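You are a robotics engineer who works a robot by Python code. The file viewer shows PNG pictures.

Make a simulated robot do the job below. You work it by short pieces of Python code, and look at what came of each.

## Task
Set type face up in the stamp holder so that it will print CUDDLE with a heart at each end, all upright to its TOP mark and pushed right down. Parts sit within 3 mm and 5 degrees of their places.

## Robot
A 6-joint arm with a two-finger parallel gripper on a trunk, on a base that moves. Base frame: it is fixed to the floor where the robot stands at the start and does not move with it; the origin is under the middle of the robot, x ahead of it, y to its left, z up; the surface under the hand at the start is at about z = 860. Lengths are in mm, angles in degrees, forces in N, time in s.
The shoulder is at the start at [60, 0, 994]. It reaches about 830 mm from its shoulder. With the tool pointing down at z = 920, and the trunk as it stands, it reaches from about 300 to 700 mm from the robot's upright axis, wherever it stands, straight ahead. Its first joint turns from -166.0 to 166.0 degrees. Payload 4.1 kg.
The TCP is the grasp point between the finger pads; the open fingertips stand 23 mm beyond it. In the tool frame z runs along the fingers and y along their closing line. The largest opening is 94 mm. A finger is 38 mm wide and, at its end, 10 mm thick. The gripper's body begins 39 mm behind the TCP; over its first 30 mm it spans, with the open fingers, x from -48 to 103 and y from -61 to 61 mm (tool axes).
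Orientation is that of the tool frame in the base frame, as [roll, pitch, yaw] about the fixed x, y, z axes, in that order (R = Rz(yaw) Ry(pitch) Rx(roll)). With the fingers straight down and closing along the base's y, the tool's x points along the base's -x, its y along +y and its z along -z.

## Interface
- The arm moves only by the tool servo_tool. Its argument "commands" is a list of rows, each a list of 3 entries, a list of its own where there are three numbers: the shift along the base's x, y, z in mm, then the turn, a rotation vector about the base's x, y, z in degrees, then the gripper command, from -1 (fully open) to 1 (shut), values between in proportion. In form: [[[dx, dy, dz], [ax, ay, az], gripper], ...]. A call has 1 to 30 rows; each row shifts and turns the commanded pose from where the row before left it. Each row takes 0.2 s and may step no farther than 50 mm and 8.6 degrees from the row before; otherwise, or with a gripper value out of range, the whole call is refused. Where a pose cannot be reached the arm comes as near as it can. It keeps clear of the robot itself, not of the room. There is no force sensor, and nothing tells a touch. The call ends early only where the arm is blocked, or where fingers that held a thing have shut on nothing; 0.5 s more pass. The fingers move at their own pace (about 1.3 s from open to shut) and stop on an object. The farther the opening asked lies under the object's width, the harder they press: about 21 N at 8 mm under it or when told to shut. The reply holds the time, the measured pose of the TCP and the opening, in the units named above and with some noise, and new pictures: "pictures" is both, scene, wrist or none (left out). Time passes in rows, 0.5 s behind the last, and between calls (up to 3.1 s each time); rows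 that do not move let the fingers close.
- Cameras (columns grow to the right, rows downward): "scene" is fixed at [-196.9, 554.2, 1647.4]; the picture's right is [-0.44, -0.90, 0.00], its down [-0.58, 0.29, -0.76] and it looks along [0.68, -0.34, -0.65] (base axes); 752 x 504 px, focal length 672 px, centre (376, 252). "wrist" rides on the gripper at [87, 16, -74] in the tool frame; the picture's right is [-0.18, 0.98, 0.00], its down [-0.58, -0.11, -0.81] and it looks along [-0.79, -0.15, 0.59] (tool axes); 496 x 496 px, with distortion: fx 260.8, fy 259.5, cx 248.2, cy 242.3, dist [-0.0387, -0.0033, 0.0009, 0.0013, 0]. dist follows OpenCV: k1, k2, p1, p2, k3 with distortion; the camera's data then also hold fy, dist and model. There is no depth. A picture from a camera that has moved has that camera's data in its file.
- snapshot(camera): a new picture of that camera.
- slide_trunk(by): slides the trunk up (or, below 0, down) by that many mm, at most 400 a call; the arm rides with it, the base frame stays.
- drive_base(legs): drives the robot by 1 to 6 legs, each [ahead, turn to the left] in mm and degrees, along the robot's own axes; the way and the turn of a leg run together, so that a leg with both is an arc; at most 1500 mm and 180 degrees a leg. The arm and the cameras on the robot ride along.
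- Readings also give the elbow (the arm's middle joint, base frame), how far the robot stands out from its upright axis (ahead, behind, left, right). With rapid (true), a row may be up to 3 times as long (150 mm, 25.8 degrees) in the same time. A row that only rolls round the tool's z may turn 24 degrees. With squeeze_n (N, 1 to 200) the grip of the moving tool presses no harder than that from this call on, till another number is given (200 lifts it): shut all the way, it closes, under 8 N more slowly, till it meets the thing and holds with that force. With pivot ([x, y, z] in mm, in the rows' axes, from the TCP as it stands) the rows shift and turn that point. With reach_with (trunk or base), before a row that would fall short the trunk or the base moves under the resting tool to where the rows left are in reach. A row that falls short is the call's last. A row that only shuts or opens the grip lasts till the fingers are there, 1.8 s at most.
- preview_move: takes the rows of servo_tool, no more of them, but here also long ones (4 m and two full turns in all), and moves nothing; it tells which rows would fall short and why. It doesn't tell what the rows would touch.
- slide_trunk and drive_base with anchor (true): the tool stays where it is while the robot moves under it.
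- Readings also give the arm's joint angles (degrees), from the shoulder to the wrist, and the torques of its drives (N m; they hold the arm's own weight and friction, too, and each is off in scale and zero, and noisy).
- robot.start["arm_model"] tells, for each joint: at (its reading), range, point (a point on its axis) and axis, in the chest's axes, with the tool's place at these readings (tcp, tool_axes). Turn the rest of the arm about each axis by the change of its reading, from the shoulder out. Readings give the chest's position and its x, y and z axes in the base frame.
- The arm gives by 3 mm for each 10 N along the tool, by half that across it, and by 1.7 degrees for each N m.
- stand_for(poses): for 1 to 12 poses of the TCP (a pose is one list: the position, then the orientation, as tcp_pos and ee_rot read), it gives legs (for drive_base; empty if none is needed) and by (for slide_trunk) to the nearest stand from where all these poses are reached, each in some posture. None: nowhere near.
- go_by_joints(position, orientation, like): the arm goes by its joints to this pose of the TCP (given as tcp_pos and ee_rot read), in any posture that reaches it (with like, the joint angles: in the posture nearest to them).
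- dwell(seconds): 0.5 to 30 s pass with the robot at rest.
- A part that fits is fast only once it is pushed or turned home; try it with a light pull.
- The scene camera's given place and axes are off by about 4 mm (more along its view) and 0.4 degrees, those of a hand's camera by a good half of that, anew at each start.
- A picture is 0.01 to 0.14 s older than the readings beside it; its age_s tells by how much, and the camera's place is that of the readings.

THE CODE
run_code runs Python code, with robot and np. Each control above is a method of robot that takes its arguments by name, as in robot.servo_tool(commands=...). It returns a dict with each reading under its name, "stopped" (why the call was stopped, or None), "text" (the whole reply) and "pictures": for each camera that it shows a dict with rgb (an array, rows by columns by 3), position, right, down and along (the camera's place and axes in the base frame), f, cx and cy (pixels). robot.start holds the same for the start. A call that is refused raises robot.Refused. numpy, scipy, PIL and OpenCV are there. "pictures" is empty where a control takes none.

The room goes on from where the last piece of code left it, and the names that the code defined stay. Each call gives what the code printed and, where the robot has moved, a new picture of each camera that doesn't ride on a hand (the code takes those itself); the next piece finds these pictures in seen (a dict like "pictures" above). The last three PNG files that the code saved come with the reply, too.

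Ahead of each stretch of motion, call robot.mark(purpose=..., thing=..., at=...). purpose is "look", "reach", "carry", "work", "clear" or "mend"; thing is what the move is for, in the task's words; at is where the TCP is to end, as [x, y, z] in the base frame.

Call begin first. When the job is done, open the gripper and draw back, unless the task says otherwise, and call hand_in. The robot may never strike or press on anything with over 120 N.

Request:
begin()

```text
The code runs in /workdir/runs/start0.
clock: 0.0
tcp_pos: [409.2, 7.1, 1196.9]
ee_rot: [180.0, -0.1, 180.0]
gripper_width: 94.1
joint angles: [-1.2, -3.6, 0.0, 88.5, 0.0, 95.2, 1.2]
joint torques: [0.45, -8.81, -0.75, -5.88, 0.01, 0.1, 0.05]
elbow: [77.1, 0.5, 1309.5]
trunk travel left (down, up): [-424.0, 166.0]
robot x, y, heading: [1.2, 3.5, -0.2]
stands out: [457.0, 255.0, 302.0, 268.0]
chest position: [0.2, 0.0, 993.1]
chest axes: [[1.0, 0.0, 0.0], [0.0, 1.0, -0.0001], [0.0, 0.0001, 1.0]]
at 0 s; pictures: scene
```

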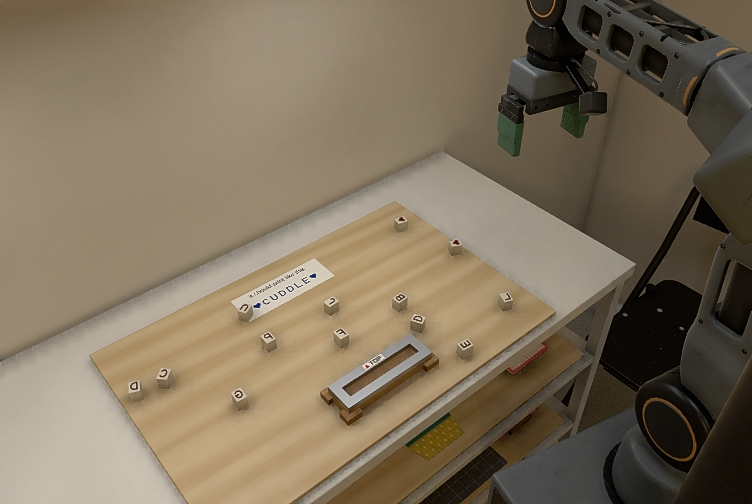

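```python
from PIL import Image
import cv2
s=robot.start
print({k:v for k,v in s.items() if k not in('pictures',)})
print(s['pictures'].keys())
sc=robot.snapshot(camera='scene')
print(sc.keys())
p=sc['pictures']['scene']
print({k:v for k,v in p.items() if k!='rgb'})
im=Image.fromarray(p['rgb'])
im.crop((100,190,560,450)).resize((1840,1040),Image.BICUBIC).save('a.png')
w=robot.snapshot(camera='wrist')['pictures']['wrist']
print({k:v for k,v in w.items() if k!='rgb'})
Image.fromarray(w['rgb']).resize((992,992),Image.BICUBIC).save('w.png')
```

```text
{'stopped': None, 'text': 'clock: 0.0\ntcp_pos: [409.2, 7.1, 1196.9]\nee_rot: [180.0, -0.1, 180.0]\ngripper_width: 94.1\njoint angles: [-1.2, -3.6, 0.0, 88.5, 0.0, 95.2, 1.2]\njoint torques: [0.45, -8.81, -0.75, -5.88, 0.01, 0.1, 0.05]\nelbow: [77.1, 0.5, 1309.5]\ntrunk travel left (down, up): [-424.0, 166.0]\nrobot x, y, heading: [1.2, 3.5, -0.2]\nstands out: [457.0, 255.0, 302.0, 268.0]\nchest position: [0.2, 0.0, 993.1]\nchest axes: [[1.0, 0.0, 0.0], [0.0, 1.0, -0.0001], [0.0, 0.0001, 1.0]]', 'clock': 0.0, 'tcp_pos': [409.2, 7.1, 1196.9], 'ee_rot': [180.0, -0.1, 180.0], 'gripper_width': 94.1, 'joint angles': [-1.2, -3.6, 0.0, 88.5, 0.0, 95.2, 1.2], 'joint torques': [0.45, -8.81, -0.75, -5.88, 0.01, 0.1, 0.05], 'elbow': [77.1, 0.5, 1309.5], 'trunk travel left (down, up)': [-424.0, 166.0], 'robot x, y, heading': [1.2, 3.5, -0.2], 'stands out': [457.0, 255.0, 302.0, 268.0], 'chest position': [0.2, 0.0, 993.1], 'chest axes': [[1.0, 0.0, 0.0], [0.0, 1.0, -0.0001], [0.0, 0.0001, 1.0]], 'arm_model': {'at': [-1.2, -3.62, 0.0, 88.46, 0.0, 95.16, 1.2], 'range': [[-164.0, 164.0], [-84.0, 118.0], [0.0, 0.0], [2.0, 147.0], [-164.0, 164.0], [-115.0, 115.0], [-172.0, 172.0]], 'point': [[60.0, -0.1, -160.8], [60.0, -0.1, 0.1], [54.1, -0.2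, 93.5], [76.5, 0.3, 313.9], [180.5, 2.4, 359.7], [408.6, 7.2, 380.3], [408.6, 7.2, 310.3]], 'axis': [[0.0, 0.0001, -1.0], [-0.0209, 0.9998, 0.0001], [0.0, 0.0, 0.0], [-0.0209, 0.9998, 0.0001], [0.9957, 0.0208, 0.09], [-0.0209, 0.9998, 0.0], [0.0, 0.0, -1.0]], 'slides': [False, False, False, False, False, False, False], 'tcp': [408.6, 7.2, 203.3], 'tool_axes': [[-1.0, 0.0, 0.0], [0.0, 1.0, 0.0], [0.0, 0.0, -1.0]]}}
dict_keys(['scene', 'wrist'])
dict_keys(['stopped', 'text', 'taken', 'pictures'])
{'position': array([-196.9,  554.2, 1647.4]), 'right': array([-0.4438, -0.8961,  0.    ]), 'down': array([-0.5806,  0.2875, -0.7617]), 'along': array([ 0.6826, -0.338 , -0.6479]), 'f': 671.8, 'cx': 376.0, 'cy': 252.0, 'age_s': 0.032}
{'position': array([ 322.1,   23.9, 1270.9]), 'right': array([1.832e-01, 9.831e-01, 2.000e-04]), 'down': array([ 0.5813, -0.1085,  0.8064]), 'along': array([ 0.7929, -0.1476, -0.5912]), 'f': 260.8, 'cx': 248.2, 'cy': 242.3, 'fy': 259.5, 'dist': array([-0.0387, -0.0033,  0.0009,  0.0013,  0.    ]), 'model': 'radial', 'age_s': 0.023}
at 0 s; pictures: a.png, w.png
```

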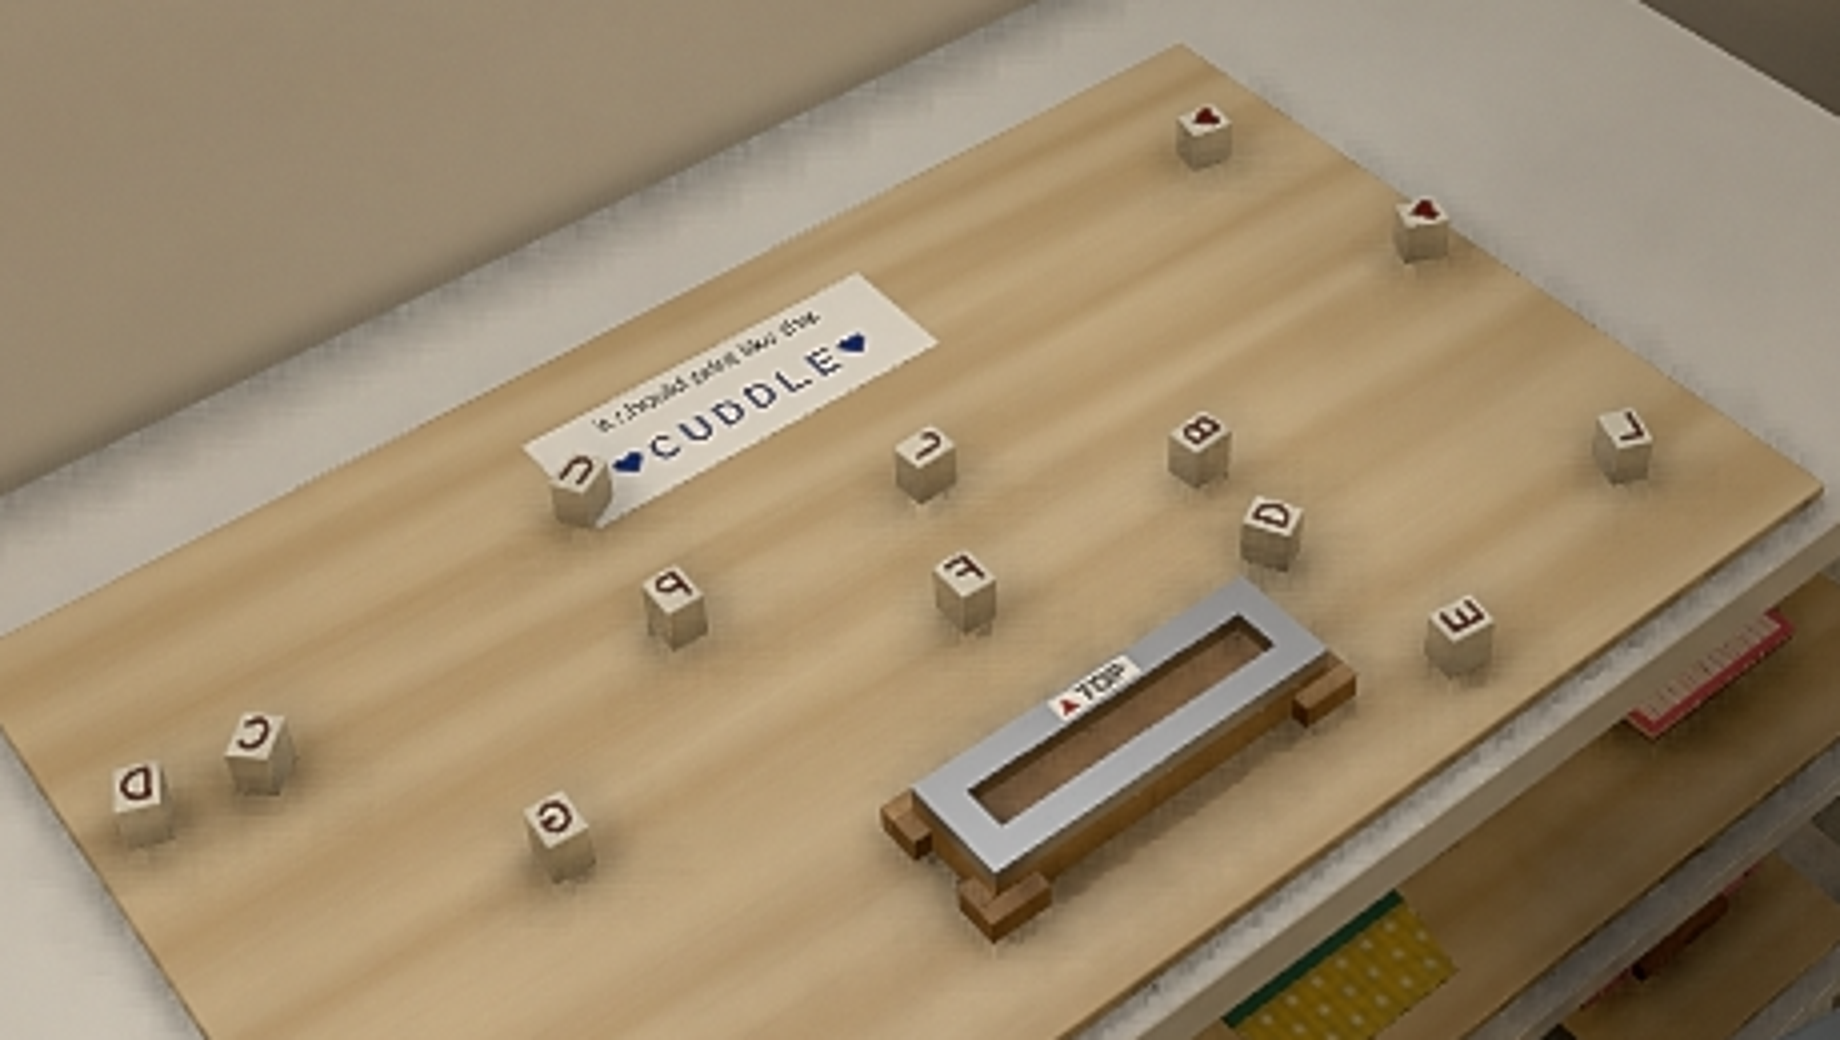

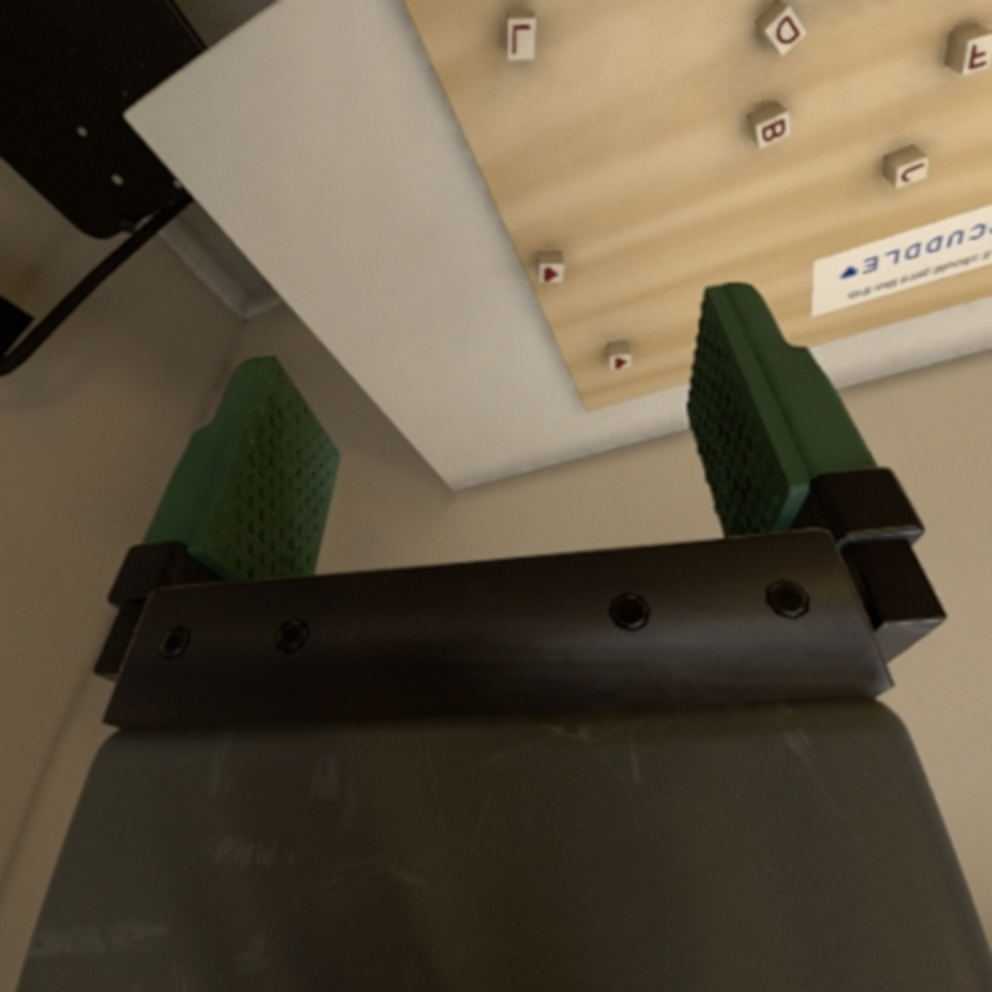

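```python
def avg(cam,n=8):
    ps=[robot.snapshot(camera=cam)['pictures'][cam] for _ in range(n)]
    p=dict(ps[0]); p['rgb']=np.mean([q['rgb'].astype(float) for q in ps],0).round().astype(np.uint8)
    for k in('position','right','down','along'): p[k]=np.mean([q[k] for q in ps],0)
    return p
def proj(p,P):
    P=np.asarray(P,float); d=P-p['position']
    z=d@p['along']; x=d@p['right']/z; y=d@p['down']/z
    if 'dist' in p:
        k1,k2,p1,p2,k3=p['dist']; r2=x*x+y*y; rad=1+k1*r2+k2*r2**2+k3*r2**3
        x,y=x*rad+2*p1*x*y+p2*(r2+2*x*x), y*rad+p1*(r2+2*y*y)+2*p2*x*y
    return np.stack([p['cx']+p['f']*x,p['cy']+p.get('fy',p['f'])*y],-1)
def ray(p,uv):
    uv=np.asarray(uv,float)
    x=(uv[0]-p['cx'])/p['f'];y=(uv[1]-p['cy'])/p.get('fy',p['f'])
    if 'dist' in p:
        K=np.array([[p['f'],0,p['cx']],[0,p['fy'],p['cy']],[0,0,1]])
        x,y=cv2.undistortPoints(uv.reshape(1,1,2),K,np.array(p['dist']))[0,0]
    d=p['along']+x*p['right']+y*p['down']; return d/np.linalg.norm(d)
def back(p,uv,z):
    d=ray(p,uv); return p['position']+d*(z-p['position'][2])/d[2]
def tri(obs):
    A=np.zeros((3,3));b=np.zeros(3)
    for p,uv in obs:
        d=ray(p,uv);M=np.eye(3)-np.outer(d,d);A+=M;b+=M@p['position']
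    X=np.linalg.solve(A,b)
    return X,[np.round(proj(p,X)-uv,1) for p,uv in obs]
def top(p,z,x0,x1,y0,y1,s=3,grid=None):
    # up = +x, left = +y
    xs=x1-np.arange(int((x1-x0)*s))/s; ys=y1-np.arange(int((y1-y0)*s))/s
    X,Y=np.meshgrid(xs,ys,indexing='ij')
    P=np.stack([X,Y,np.full_like(X,z)],-1)
    uv=proj(p,P).astype(np.float32)
    d=P-p['position']; bad=(d@p['along'])/np.linalg.norm(d,axis=-1)<0.5
    uv[bad]=-100
    im=cv2.remap(p['rgb'],uv[...,0],uv[...,1],cv2.INTER_CUBIC)
    if grid:
        for x in np.arange(np.ceil(x0/grid)*grid,x1,grid):
            r=int(round((x1-x)*s)); cv2.line(im,(0,r),(12,r),(0,0,255),1); cv2.putText(im,str(int(x)),(14,r+4),0,0.4,(0,0,255),1)
            for y in np.arange(np.ceil(y0/grid)*grid,y1,grid):
                cv2.circle(im,(int(round((y1-y)*s)),r),1,(0,0,255),-1)
        for y in np.arange(np.ceil(y0/grid)*grid,y1,grid):
            c=int(round((y1-y)*s)); cv2.line(im,(c,0),(c,12),(0,0,255),1); cv2.putText(im,str(int(y)),(c-12,24),0,0.4,(0,0,255),1)
    return im
def save(im,n): Image.fromarray(im).save(n)
S0=avg('scene',16); W0=avg('wrist',8)
def sa(u,v): return (100+(u+.5)/4-.5,190+(v+.5)/4-.5)
def wa(u,v): return ((u+.5)/2-.5,(v+.5)/2-.5)
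for n,a,b in [('h1',(1206,118),(620,362)),('h2',(1425,210),(550,273)),('L',(1624,427),(521,39)),('B',(1200,430),(772,130)),('D',(1273,514),(786,31)),('J',(926,445),(910,173)),('corner',(1181,44),(588,409)),('card',(858,273),(812,315)),('card',(938,342),(814,261))]:
    print(n,tri([(S0,sa(*a)),(W0,wa(*b))]))
save(top(S0,885,230,700,-130,560,2.5,50),'a.png')
```

```text
h1 (array([660.09050158,  77.8166025 , 892.71780046]), [array([0.2, 0.4]), array([0.2, 0.5])])
h2 (array([556.54719726,  23.44028145, 894.50649408]), [array([0.4, 0.5]), array([0.4, 0.7])])
L (array([404.49524773,  23.17572338, 894.4881197 ]), [array([0.6, 0.3]), array([0.7, 0.8])])
B (array([479.86053271, 175.80545186, 892.46368869]), [array([0.5, 0.5]), array([0.4, 0.9])])
D (array([425.43435109, 172.7889108 , 893.66152471]), [array([0.4, 0.4]), array([0.4, 0.7])])
J (array([522.19645128, 277.72593628, 891.62055639]), [array([0.2, 0.3]), array([0.2, 0.5])])
corner (array([742.26527262,  47.0159866 , 870.119419  ]), [array([0.4, 0.8]), array([0.2, 0.8])])
card (array([654.28544872, 254.02248146, 870.44389907]), [array([0.3, 0.5]), array([0.2, 0.6])])
card (array([597.52124782, 240.41683551, 870.43855412]), [array([0.2, 0.4]), array([0.2, 0.5])])
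at 0 s; pictures: a.png
```

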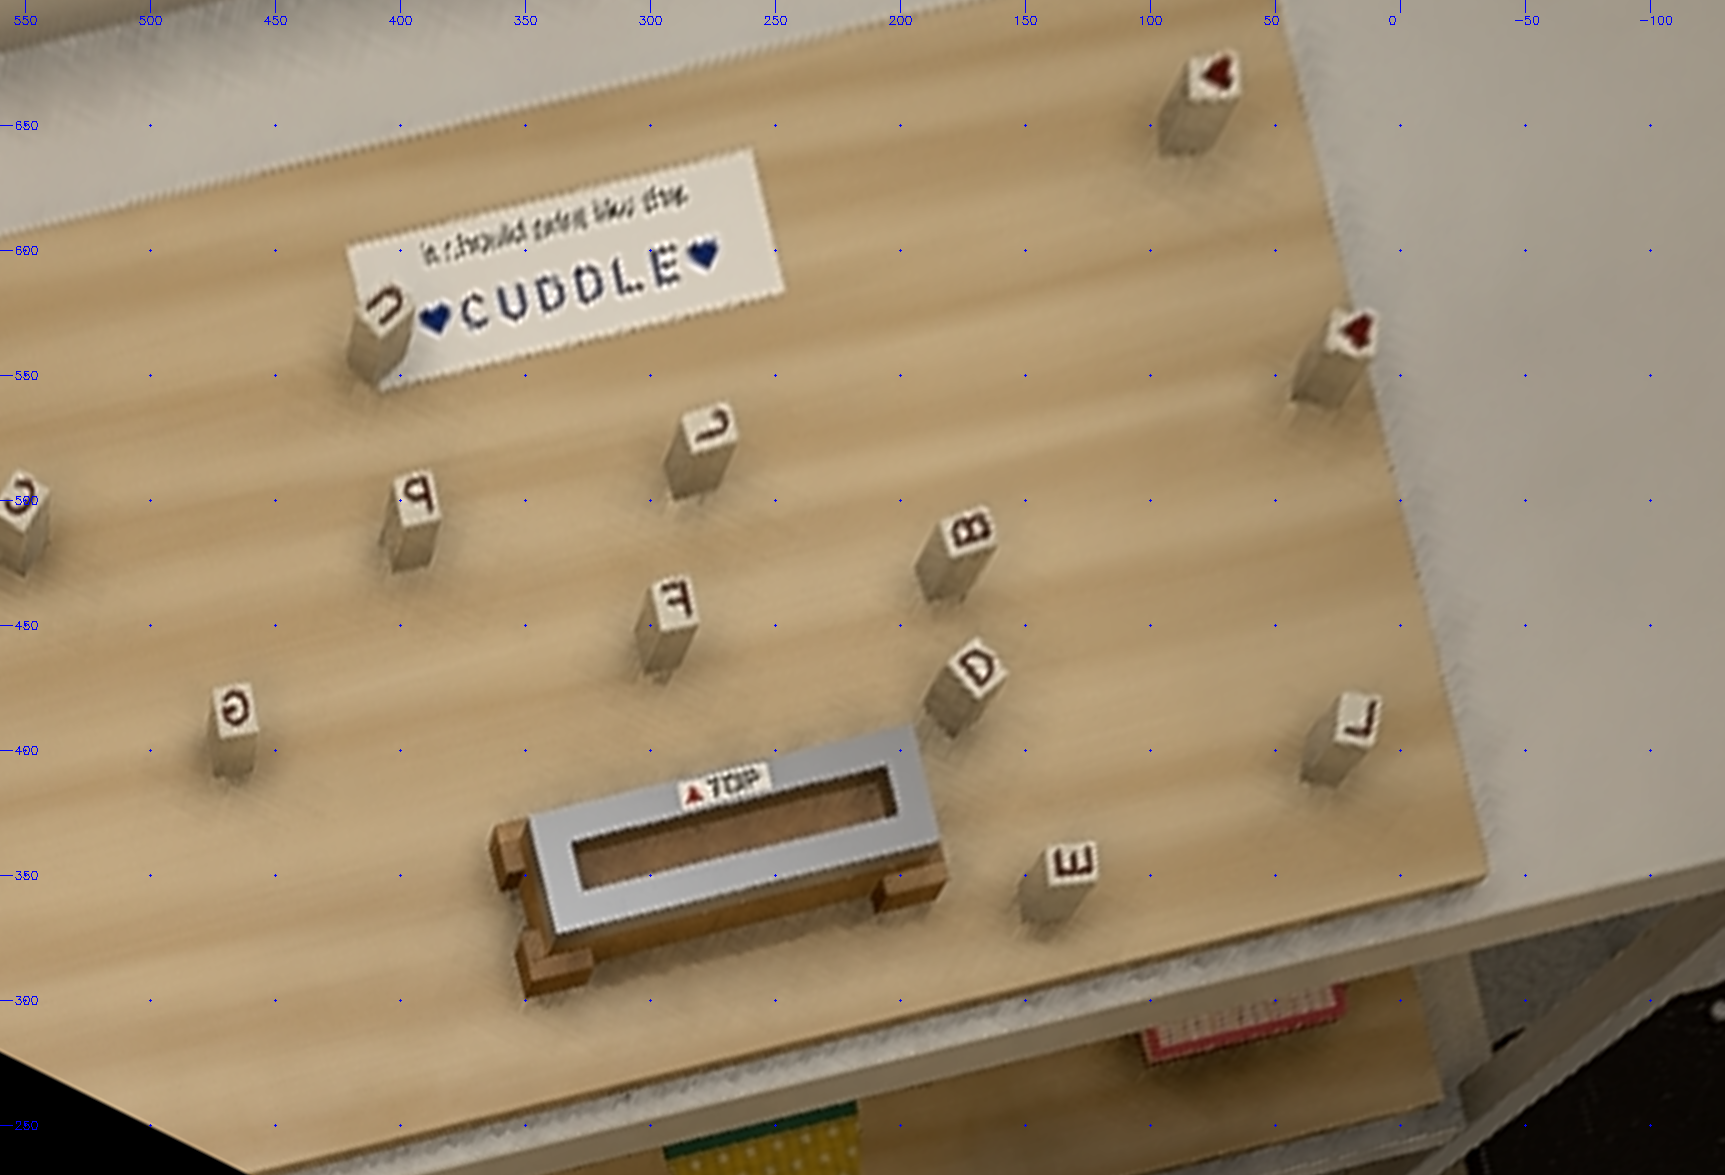

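```python
pix={'h1':(1204,120),'h2':(1423,213),'L':(1624,427),'B':(1200,430),'D1':(1273,514),'J':(926,445),'E':(1461,613),'F':(965,570),'P':(674,585),'U':(579,470),'G':(556,815),'C':(256,733),'D2':(137,783)}
pos={k:back(S0,sa(*v),890) for k,v in pix.items()}
for k,v in pos.items(): print(k,v.round(1), np.hypot(v[0]-60,v[1]).round())
tiles=[]
for k in ['h1','h2','L','E','D1','D2','U','C']:
    c=pos[k]; t=top(S0,890,c[0]-22,c[0]+22,c[1]-22,c[1]+22,10)[:438,:438].copy(); cv2.putText(t,k,(5,25),0,0.9,(0,0,255),2); tiles.append(t)
save(np.vstack([np.hstack(tiles[:4]),np.hstack(tiles[4:])]),'a.png')
im=Image.fromarray(S0['rgb'])
im.crop((310,320,450,435)).resize((1400,1150),Image.BICUBIC).save('b.png')
a=np.array(im.crop((440,230,752,504)).resize((1248,1096),Image.BICUBIC)).astype(float)
save((255*(a/255)**0.6).astype(np.uint8),'c.png')
```

```text
h1 [663.5  77.5 890. ] 608.0
h2 [561.1  22.2 890. ] 502.0
L [409.1  20.6 890. ] 350.0
B [483.5 174.8 890. ] 458.0
D1 [429.4 171.2 890. ] 407.0
J [524.6 277.2 890. ] 541.0
E [353.1 132.9 890. ] 322.0
F [455.7 290.9 890. ] 491.0
P [497.7 392.9 890. ] 588.0
U [572.8 406.2 890. ] 654.0
G [413.3 465.9 890. ] 585.0
C [496.3 551.3 890. ] 703.0
D2 [492.4 594.  890. ] 735.0
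at 0 s; pictures: a.png, b.png, c.png
```

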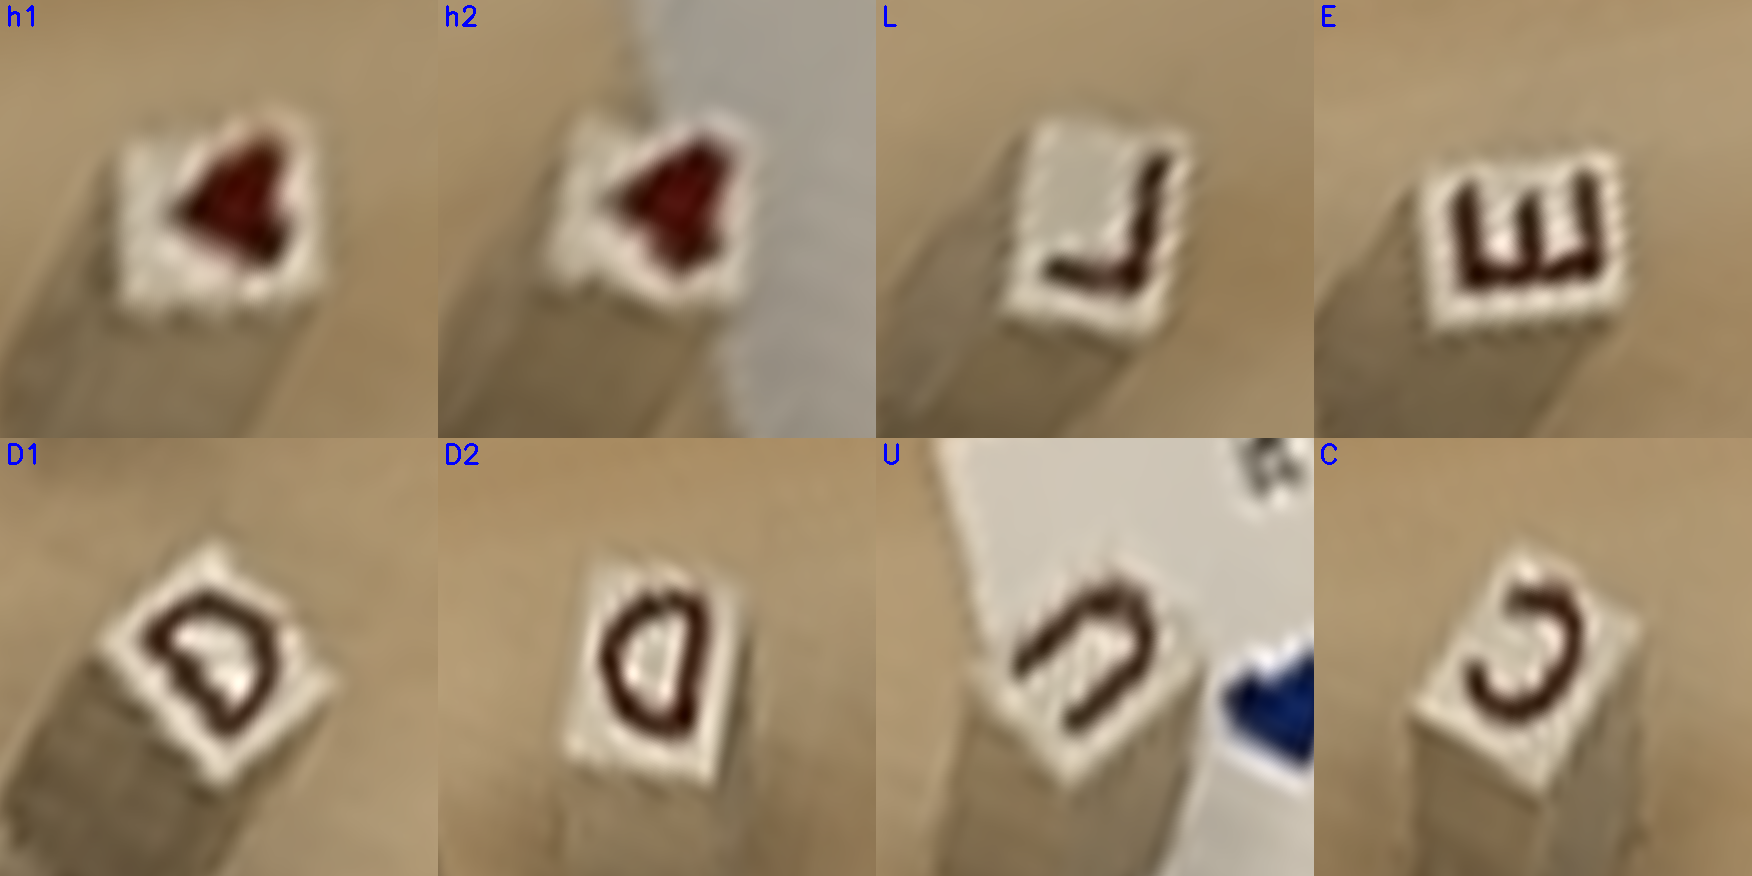

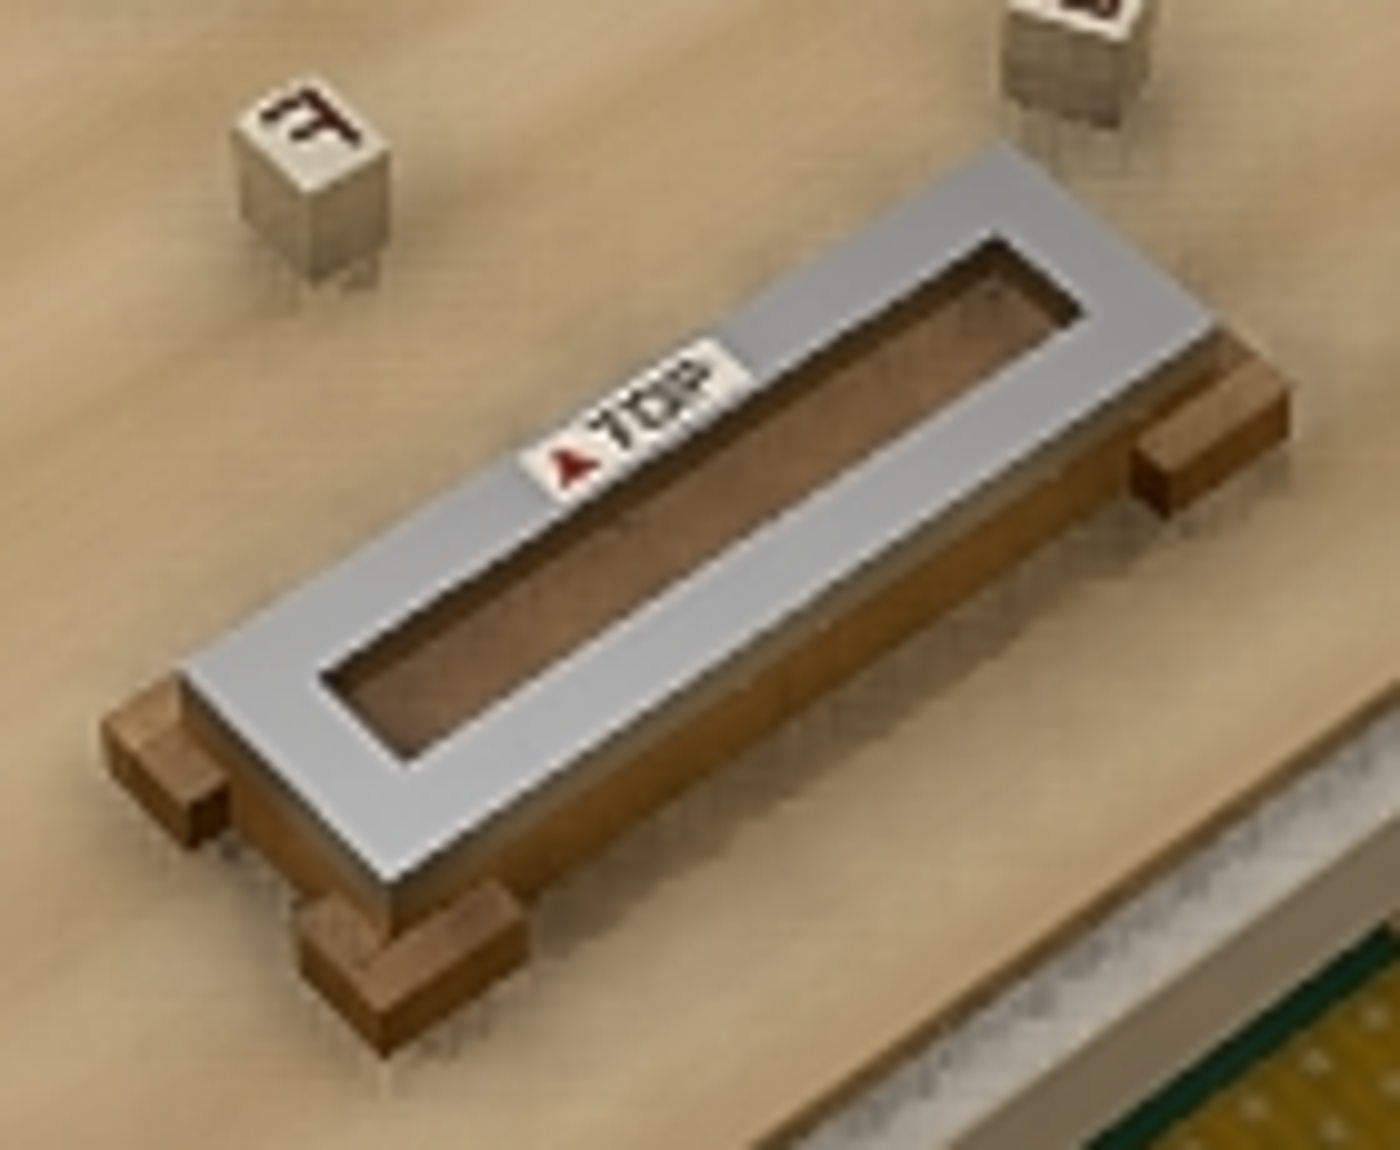

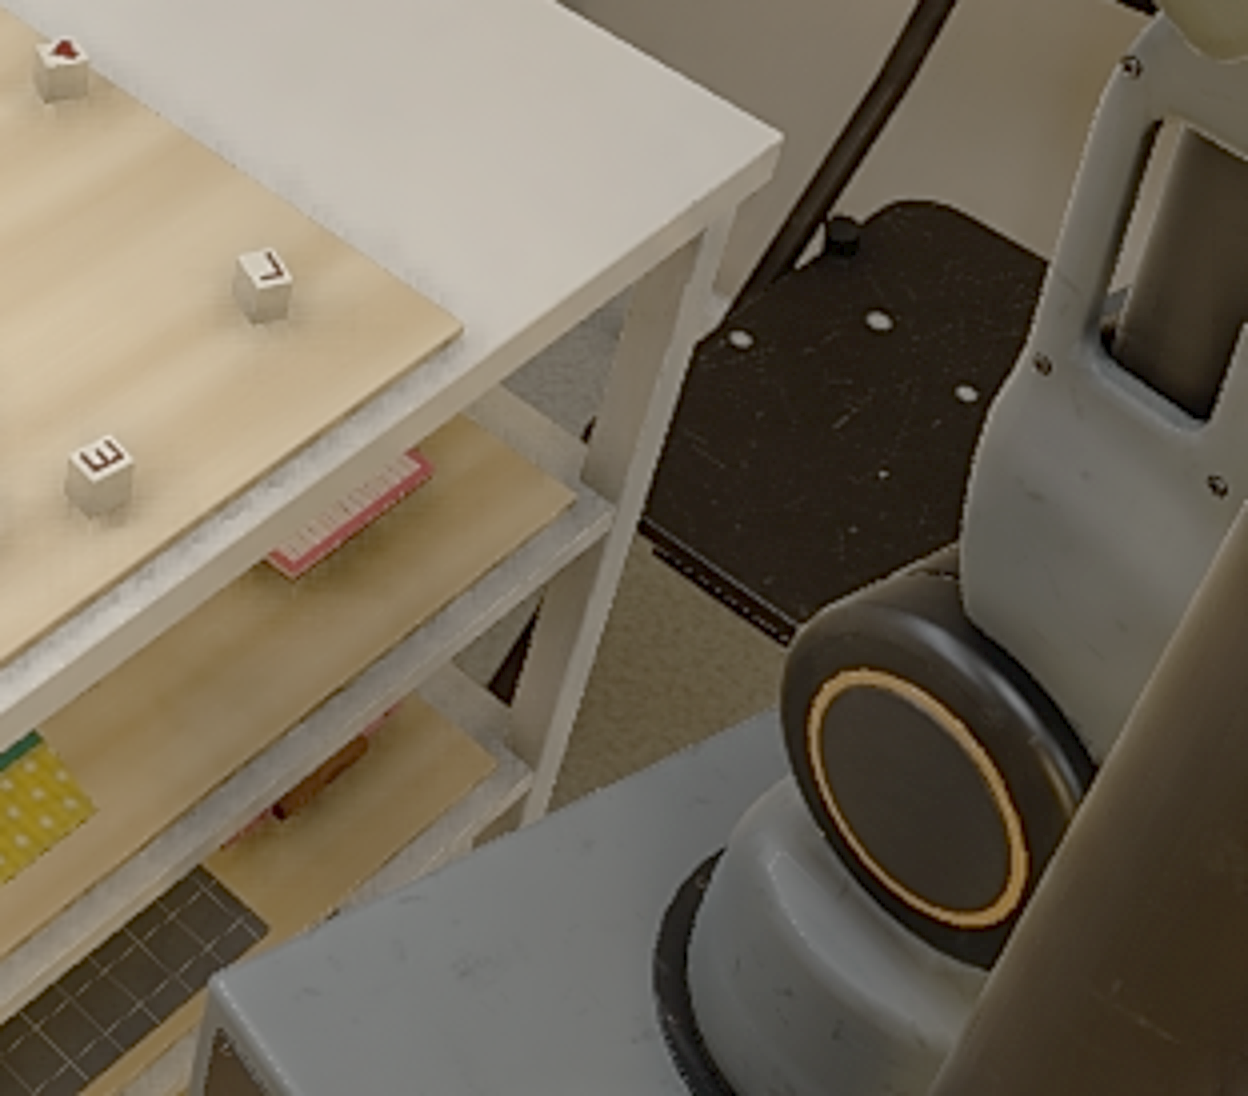

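```python
print('platform corner',back(S0,(493.5,475),832),back(S0,(633,408),832))
def ca(u,v): return (440+u/4,230+v/4)
for uv in [(781,137),(0,712)]: print('table edge',back(S0,ca(*uv),860))
up={'h1':-87,'h2':-103,'L':-11,'E':-84,'D1':-138,'D2':-8,'U':133,'C':-32}
def wrap(a): return (a+180)%360-180
poses={}
for k,a in up.items():
    yaw=wrap(a-90); c=pos[k]
    poses[k]=[c[0]+12*np.cos(np.radians(yaw)),c[1]+12*np.sin(np.radians(yaw)),900,180,0,yaw]
poses['H1']=[352,315,910,180,0,-76.5];poses['H2']=[385,195,910,180,0,-76.5]
poses={k:[float(x) for x in v] for k,v in poses.items()}
print(robot.stand_for(poses=list(poses.values())))
print(robot.stand_for(poses=[poses[k] for k in ['D2','U','C','h2','H1','H2']]))
print(robot.stand_for(poses=[poses[k] for k in ['h1','E','L','D1','H1','H2']]))
for x in [720,760,800,840,880,920]:
    print(x,robot.stand_for(poses=[[x*0.972,x*0.233,900,180,0,180]]))
```

```text
platform corner [176.29203929 192.73493345 832.        ] [176.80310357 -52.86566689 832.        ]
table edge [ 398.89351115 -253.16067388  860.        ]
table edge [285.69112052 213.7528293  860.        ]
{'stopped': None, 'text': 'legs: [[0.0, -90.0], [-225.0, 0.0], [0.0, 105.0]]\nby: 100.0', 'legs': [[0.0, -90.0], [-225.0, 0.0], [0.0, 105.0]], 'by': 100.0, 'pictures': {}}
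{'stopped': None, 'text': 'legs: [[0.0, -90.0], [-225.0, 0.0], [0.0, 105.0]]\nby: 100.0', 'legs': [[0.0, -90.0], [-225.0, 0.0], [0.0, 105.0]], 'by': 100.0, 'pictures': {}}
{'stopped': None, 'text': 'legs: [[0.0, -45.0], [106.1, 0.0], [0.0, 60.0]]\nby: 0.0', 'legs': [[0.0, -45.0], [106.1, 0.0], [0.0, 60.0]], 'by': 0.0, 'pictures': {}}
720 {'stopped': None, 'text': 'legs: [[0.0, -45.0], [106.1, 0.0], [0.0, 60.0]]\nby: 0.0', 'legs': [[0.0, -45.0], [106.1, 0.0], [0.0, 60.0]], 'by': 0.0, 'pictures': {}}
760 {'stopped': None, 'text': 'legs: None\nby: None', 'legs': None, 'by': None, 'pictures': {}}
800 {'stopped': None, 'text': 'legs: None\nby: None', 'legs': None, 'by': None, 'pictures': {}}
840 {'stopped': None, 'text': 'legs: None\nby: None', 'legs': None, 'by': None, 'pictures': {}}
880 {'stopped': None, 'text': 'legs: None\nby: None', 'legs': None, 'by': None, 'pictures': {}}
920 {'stopped': None, 'text': 'legs: None\nby: None', 'legs': None, 'by': None, 'pictures': {}}
at 0 s; pictures: scene
```

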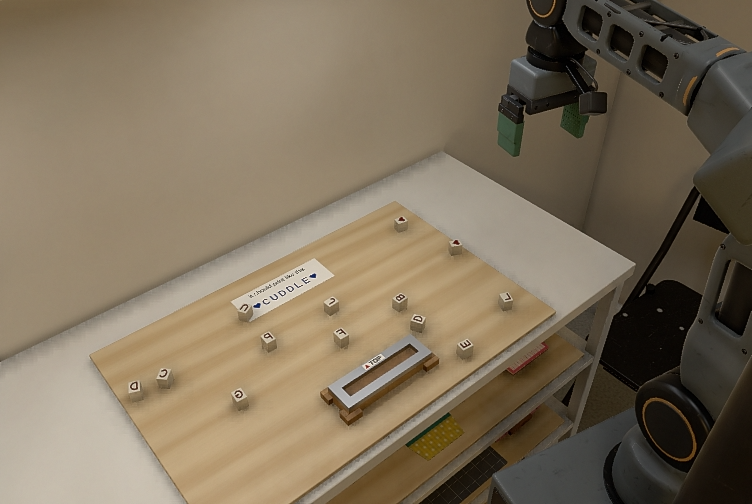

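```python
nT=np.array([0.972,0.235]); tT=np.array([-0.235,0.972])
def simlegs(legs,corn=((255,302),(255,-268),(-255,302),(-255,-268))):
    x=np.zeros(2);h=0;out=[]
    for a,t in legs:
        m=-1e9
        for i in range(100):
            h+=np.radians(t)/200; x=x+a/100*np.array([np.cos(h),np.sin(h)]); h+=np.radians(t)/200
            R=np.array([[np.cos(h),-np.sin(h)],[np.sin(h),np.cos(h)]])
            m=max(m,max((x+R@np.array(c))@nT for c in corn))
        out.append((x.round(),round(np.degrees(h),1),round(x@nT),round(x@tT),'maxn',round(m)))
    return out
for l in simlegs([[-160,-30],[0,87],[195,-43.5]]): print(l)
print(robot.preview_move(commands=[[[240,70,-295],[0,0,3],0]])['text'])
```

```text
(array([-153.,   41.]), np.float64(-30.0), -139, 76, 'maxn', 318)
(array([-153.,   41.]), np.float64(57.0), -139, 76, 'maxn', 253)
(array([  3., 151.]), np.float64(13.5), 38, 146, 'maxn', 294)
every row is in reach
at 0 s; pictures: scene
```

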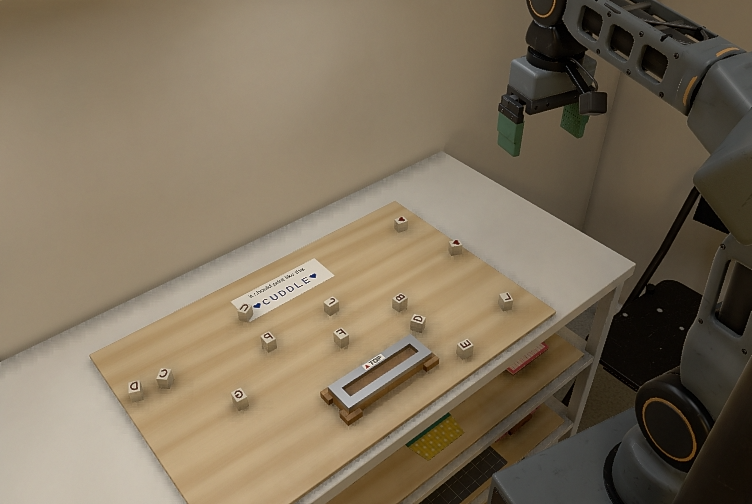

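```python
robot.mark(purpose='reach',thing='type and stamp holder',at=[399,253,1197])
r=robot.drive_base(legs=[[-160,-30],[0,87],[195,-43.5]])
print(r['text'])
last=r
W1=avg('wrist',8); S1=avg('scene',8)
print({k:v for k,v in S1.items() if k!='rgb'});print({k:v for k,v in W1.items() if k!='rgb'})
Image.fromarray(W1['rgb']).resize((992,992),Image.BICUBIC).save('w.png')
```

```text
clock: 7.6
tcp_pos: [399.1, 253.2, 1196.2]
ee_rot: [179.9, 0.1, -166.8]
gripper_width: 94.1
joint angles: [-1.3, -3.6, 0.0, 88.5, 0.0, 95.1, 1.3]
joint torques: [0.29, -8.6, -0.43, -5.78, -0.07, -0.02, 0.06]
elbow: [78.4, 170.8, 1308.3]
trunk travel left (down, up): [-424.0, 166.0]
robot x, y, heading: [0.8, 147.8, 13.3]
stands out: [456.0, 258.0, 302.0, 268.0]
chest position: [2.3, 151.7, 994.9]
chest axes: [[0.9734, 0.229, 0.0002], [-0.229, 0.9734, -0.0001], [-0.0003, 0.0001, 1.0]]
{'position': array([-196.9,  554.2, 1647.4]), 'right': array([-0.4438, -0.8961,  0.    ]), 'down': array([-0.5806,  0.2875, -0.7617]), 'along': array([ 0.6826, -0.338 , -0.6479]), 'f': 671.8, 'cx': 376.0, 'cy': 252.0, 'age_s': 0.037}
{'position': array([ 310.8,  249.6, 1270.8]), 'right': array([-0.0455,  0.999 , -0.0011]), 'down': array([0.5901, 0.0278, 0.8068]), 'along': array([ 0.8061,  0.036 , -0.5907]), 'f': 260.8, 'cx': 248.2, 'cy': 242.3, 'fy': 259.5, 'dist': array([-0.0387, -0.0033,  0.0009,  0.0013,  0.    ]), 'model': 'radial', 'age_s': 0.028}
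at 8 s; pictures: scene, w.png
```

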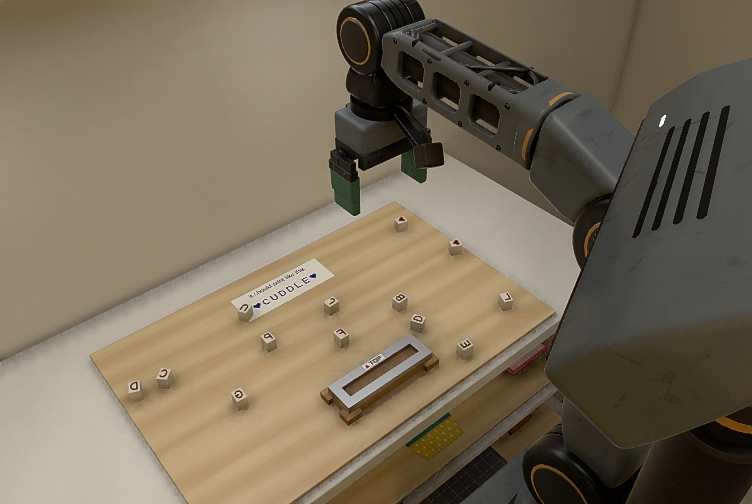

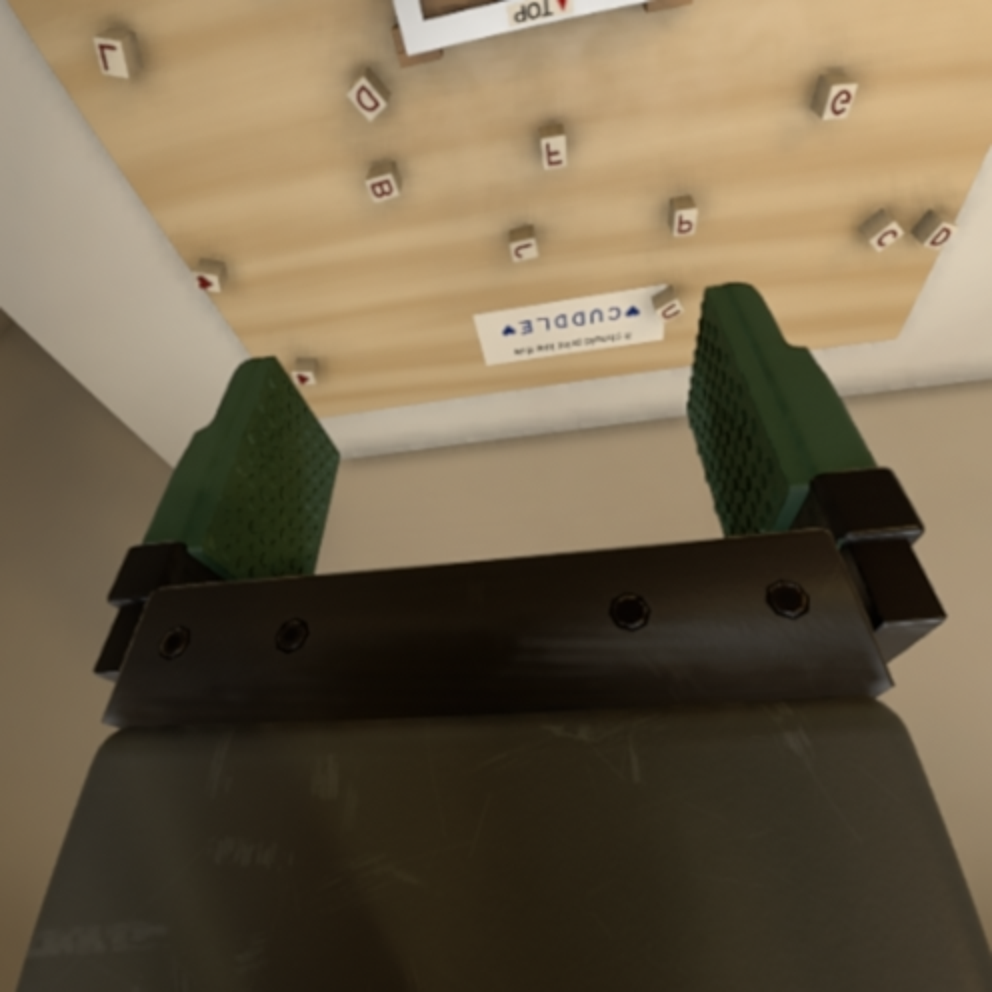

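```python
from scipy.spatial.transform import Rotation as Rot
np.set_printoptions(suppress=True,precision=2)
for n,a,b in [('h1',(304,379),(620,362)),('h2',(206,283),(550,273)),('L',(111,57),(521,39)),('B',(382,188),(772,130)),('D',(368,99),(786,31)),('J',(524,250),(910,173)),('card',(487,365),(812,315)),('card',(473,315),(814,261))]:
    print(n,tri([(W1,wa(*a)),(W0,wa(*b))]))
for i in range(4):
    q=robot.snapshot(camera='wrist'); print(q['text'][:200],q['taken'],q['pictures']['wrist']['position'],q['pictures']['wrist']['along']*100)
# finger model overlay
CAMP=np.array([87.,16.2,-74.])
CAMR=np.array([[-0.1832,0.9831,0],[-0.5813,-0.1083,-0.8064],[-0.7928,-0.1477,0.5913]]).T
u_,s_,v_=np.linalg.svd(CAMR);CAMR=u_@v_
pt=dict(W0); pt.update(position=CAMP,right=CAMR[:,0],down=CAMR[:,1],along=CAMR[:,2])
sc_=4
im=np.array(Image.fromarray((255*(W0['rgb']/255.)**0.7).astype(np.uint8)).resize((496*sc_,496*sc_),Image.BICUBIC))
def line3(im,p,A,B,s,col=(255,0,0),off=(0,0)):
    P=np.linspace(A,B,12); uv=(proj(p,P)-off+.5)*s-.5
    cv2.polylines(im,[np.round(uv*16).astype(np.int32)],False,col,1,cv2.LINE_AA,4)
for sg in(-1,1):
    for A,B in [((19,47,23),(-19,47,23)),((19,47,23),(19,47,-23)),((-19,47,23),(-19,47,-23)),((19,47,23),(19,57,23))]:
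        line3(im,pt,np.array(A)*[1,sg,1],np.array(B)*[1,sg,1],sc_)
save(im[480:1300,200:1900],'a.png')
```

```text
h1 (array([661.59,  77.9 , 891.04]), [array([-0.1, -0.4]), array([0.1, 0.5])])
h2 (array([558.12,  23.  , 891.59]), [array([-0.1, -0.5]), array([0.1, 0.6])])
L (array([404.17,  22.47, 891.9 ]), [array([-0.,  0.]), array([0., 0.])])
B (array([480.06, 176.14, 889.99]), [array([-0.1, -0.2]), array([0. , 0.3])])
D (array([425.87, 173.82, 889.66]), [array([-0. , -0.1]), array([0. , 0.1])])
J (array([523.5 , 279.65, 888.12]), [array([-0. , -0.1]), array([0. , 0.2])])
card (array([655.92, 254.95, 868.5 ]), [array([-0. , -0.5]), array([0.1, 0.6])])
card (array([597.71, 240.54, 869.59]), [array([-0. , -0.2]), array([0. , 0.3])])
taken  [ 310.8  249.6 1270.8] [ 80.61   3.6  -59.07]
taken  [ 310.8  249.6 1270.8] [ 80.61   3.6  -59.07]
taken  [ 310.8  249.6 1270.8] [ 80.61   3.6  -59.07]
taken  [ 310.8  249.6 1270.8] [ 80.61   3.6  -59.07]
at 8 s; pictures: a.png
```

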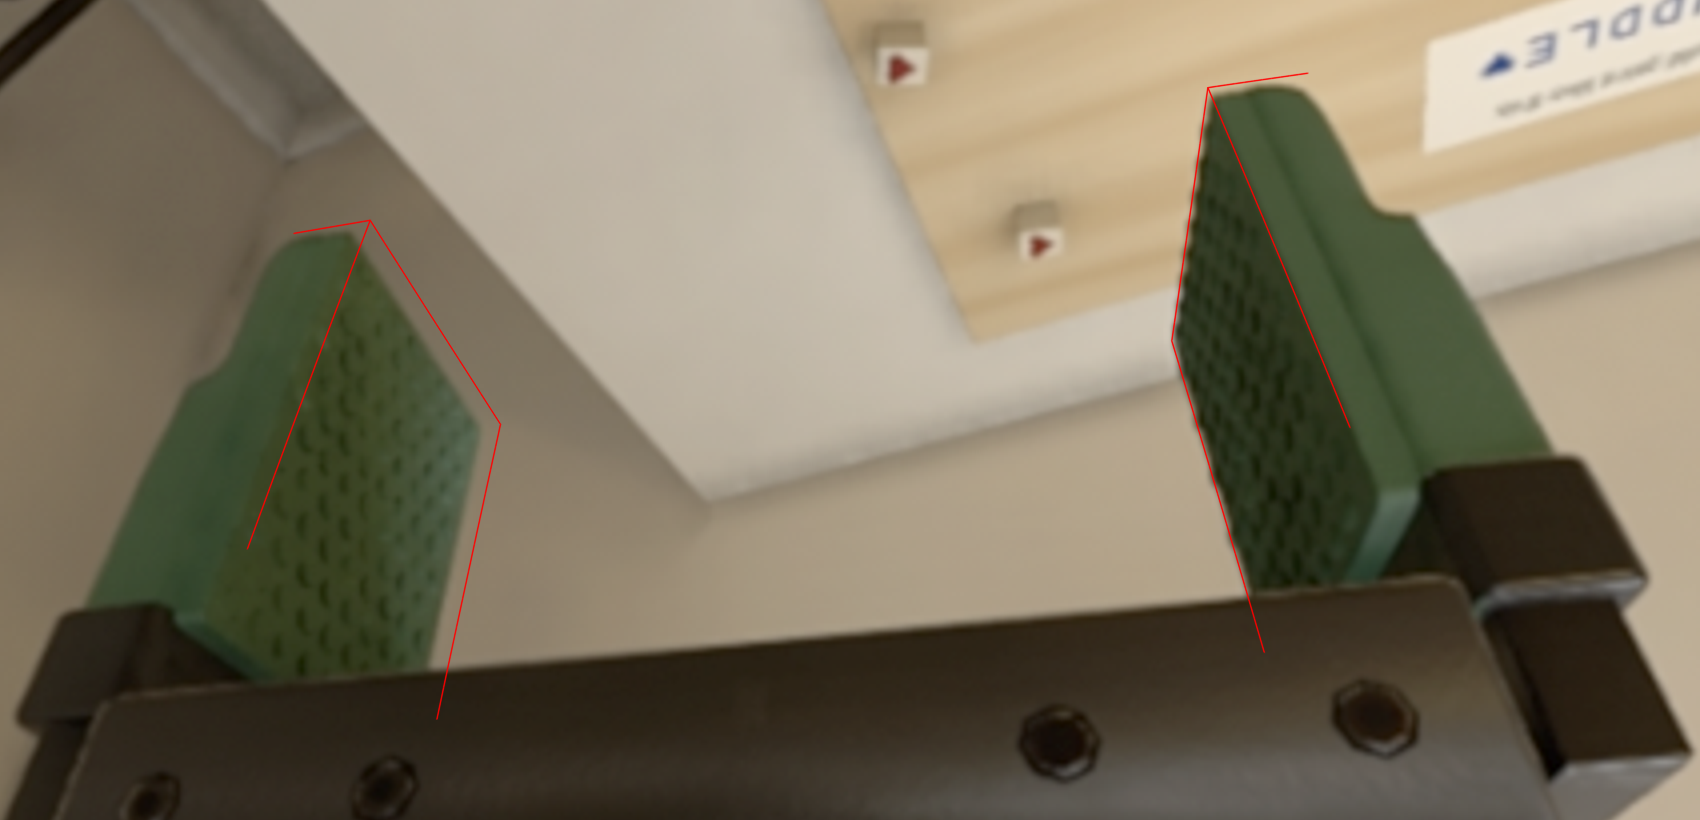

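```python
def G(w): return float(np.clip(1-2*w/94.,-1,1))
def Rof(r): return Rot.from_euler('xyz',r['ee_rot'],degrees=True)
def Ryaw(y): return Rot.from_euler('xyz',[180,0,y],degrees=True)
def ex(y): return np.array([np.cos(np.radians(y)),np.sin(np.radians(y)),0])
st={'p':np.array(last['tcp_pos'],float),'yaw':193.2,'g':-1.0}
def plan(wps,v=45.,w=8.0,acc=16.,blend=25.):
    # wps: list of [x,y,z,yaw]; corners rounded; trapezoid speed
    k=v/w
    P=[np.r_[st['p'],st['yaw']*k]]+[np.r_[q[:3],q[3]*k] for q in np.array(wps,float)]
    pts=[P[0]]
    for i in range(1,len(P)-1):
        a,b,c=P[i-1],P[i],P[i+1]
        la,lc=np.linalg.norm(b-a),np.linalg.norm(c-b)
        if la<1e-6 or lc<1e-6: continue
        A=b+(a-b)/la*min(blend,la/2);C=b+(c-b)/lc*min(blend*2,lc/2)
        for t in np.linspace(0,1,12): pts.append((1-t)**2*A+2*t*(1-t)*b+t*t*C)
    pts.append(P[-1]); pts=np.array(pts); d=np.diff(pts,axis=0)
    s=np.r_[0,np.cumsum(np.maximum(np.linalg.norm(d[:,:3],axis=1),abs(d[:,3])))]
    L=s[-1]; n=1
    while True:
        i=np.arange(n); sp=np.minimum(v,acc*np.minimum(i+.6,n-i-.4))
        if sp.sum()>=L: break
        n+=1
    ss=np.r_[0,np.cumsum(sp)]*L/sp.sum()
    Q=np.stack([np.interp(ss,s,pts[:,j]) for j in range(4)],1); Q[:,3]/=k
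    return Q
log=[]
def move(wps,g=None,gfrom=0.0,tail=[],head=[],squeeze=None,**kw):
    global last
    rows=[[[0,0,0],[0,0,0],float(h)] for h in head]
    if head: st['g']=head[-1]
    if len(wps):
        Q=plan(wps,**kw); D=np.diff(Q,axis=0)
        for i,d in enumerate(D):
            if g is not None and i>=gfrom*len(D): st['g']=g
            rows.append([[float(x) for x in d[:3]],[0,0,float(d[3])],float(st['g'])])
        st['p']=Q[-1,:3].copy(); st['yaw']=Q[-1,3]
    for t in tail: rows.append([[0,0,0],[0,0,0],float(t)]); st['g']=t
    for i in range(0,len(rows),30):
        a=dict(commands=rows[i:i+30])
        if squeeze: a['squeeze_n']=squeeze
        last=robot.servo_tool(**a)
        if last['stopped']: print('STOPPED',last['stopped'],last['text']); break
    log.append((st['p'].copy(),st['yaw'],last))
    print(len(rows),'rows cmd',st['p'],round(st['yaw'],2),'meas',last['tcp_pos'],last['ee_rot'],'w',last['gripper_width'],'q',last['joint angles'],'tau',last['joint torques'])
    return last
views={}
def look(name,n=8,show=True):
    p=avg('wrist',n); p['r']=last; p['cmd']=(st['p'].copy(),st['yaw']); views[name]=p
    if show: Image.fromarray(p['rgb'][:300]).resize((1488,900),Image.BICUBIC).rotate(180).save('w.png')
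    return p
W0['r']=robot.start;W1['r']=last;views['W0']=W0;views['W1']=W1
tgt=np.array([661,78,945.])+12*ex(183)
robot.mark(purpose='reach',thing='heart type',at=[float(tgt[0]),float(tgt[1]),903])
move([[*tgt,183]],g=G(38))
p=look('h1_hover')
save(top(p,890,630,700,40,115,12,10),'a.png')
```

```text
12 rows cmd [649.02  77.37 945.  ] 183.0 meas [647.9, 76.4, 947.5] [-179.9, 0.0, -176.6] w 38.2 q [21.8, 48.5, 0.0, 56.3, -0.1, 75.2, -11.8] tau [0.6, -21.53, -0.51, -6.04, -0.07, 0.0, -0.01]
at 11 s; pictures: scene, w.png, a.png
```

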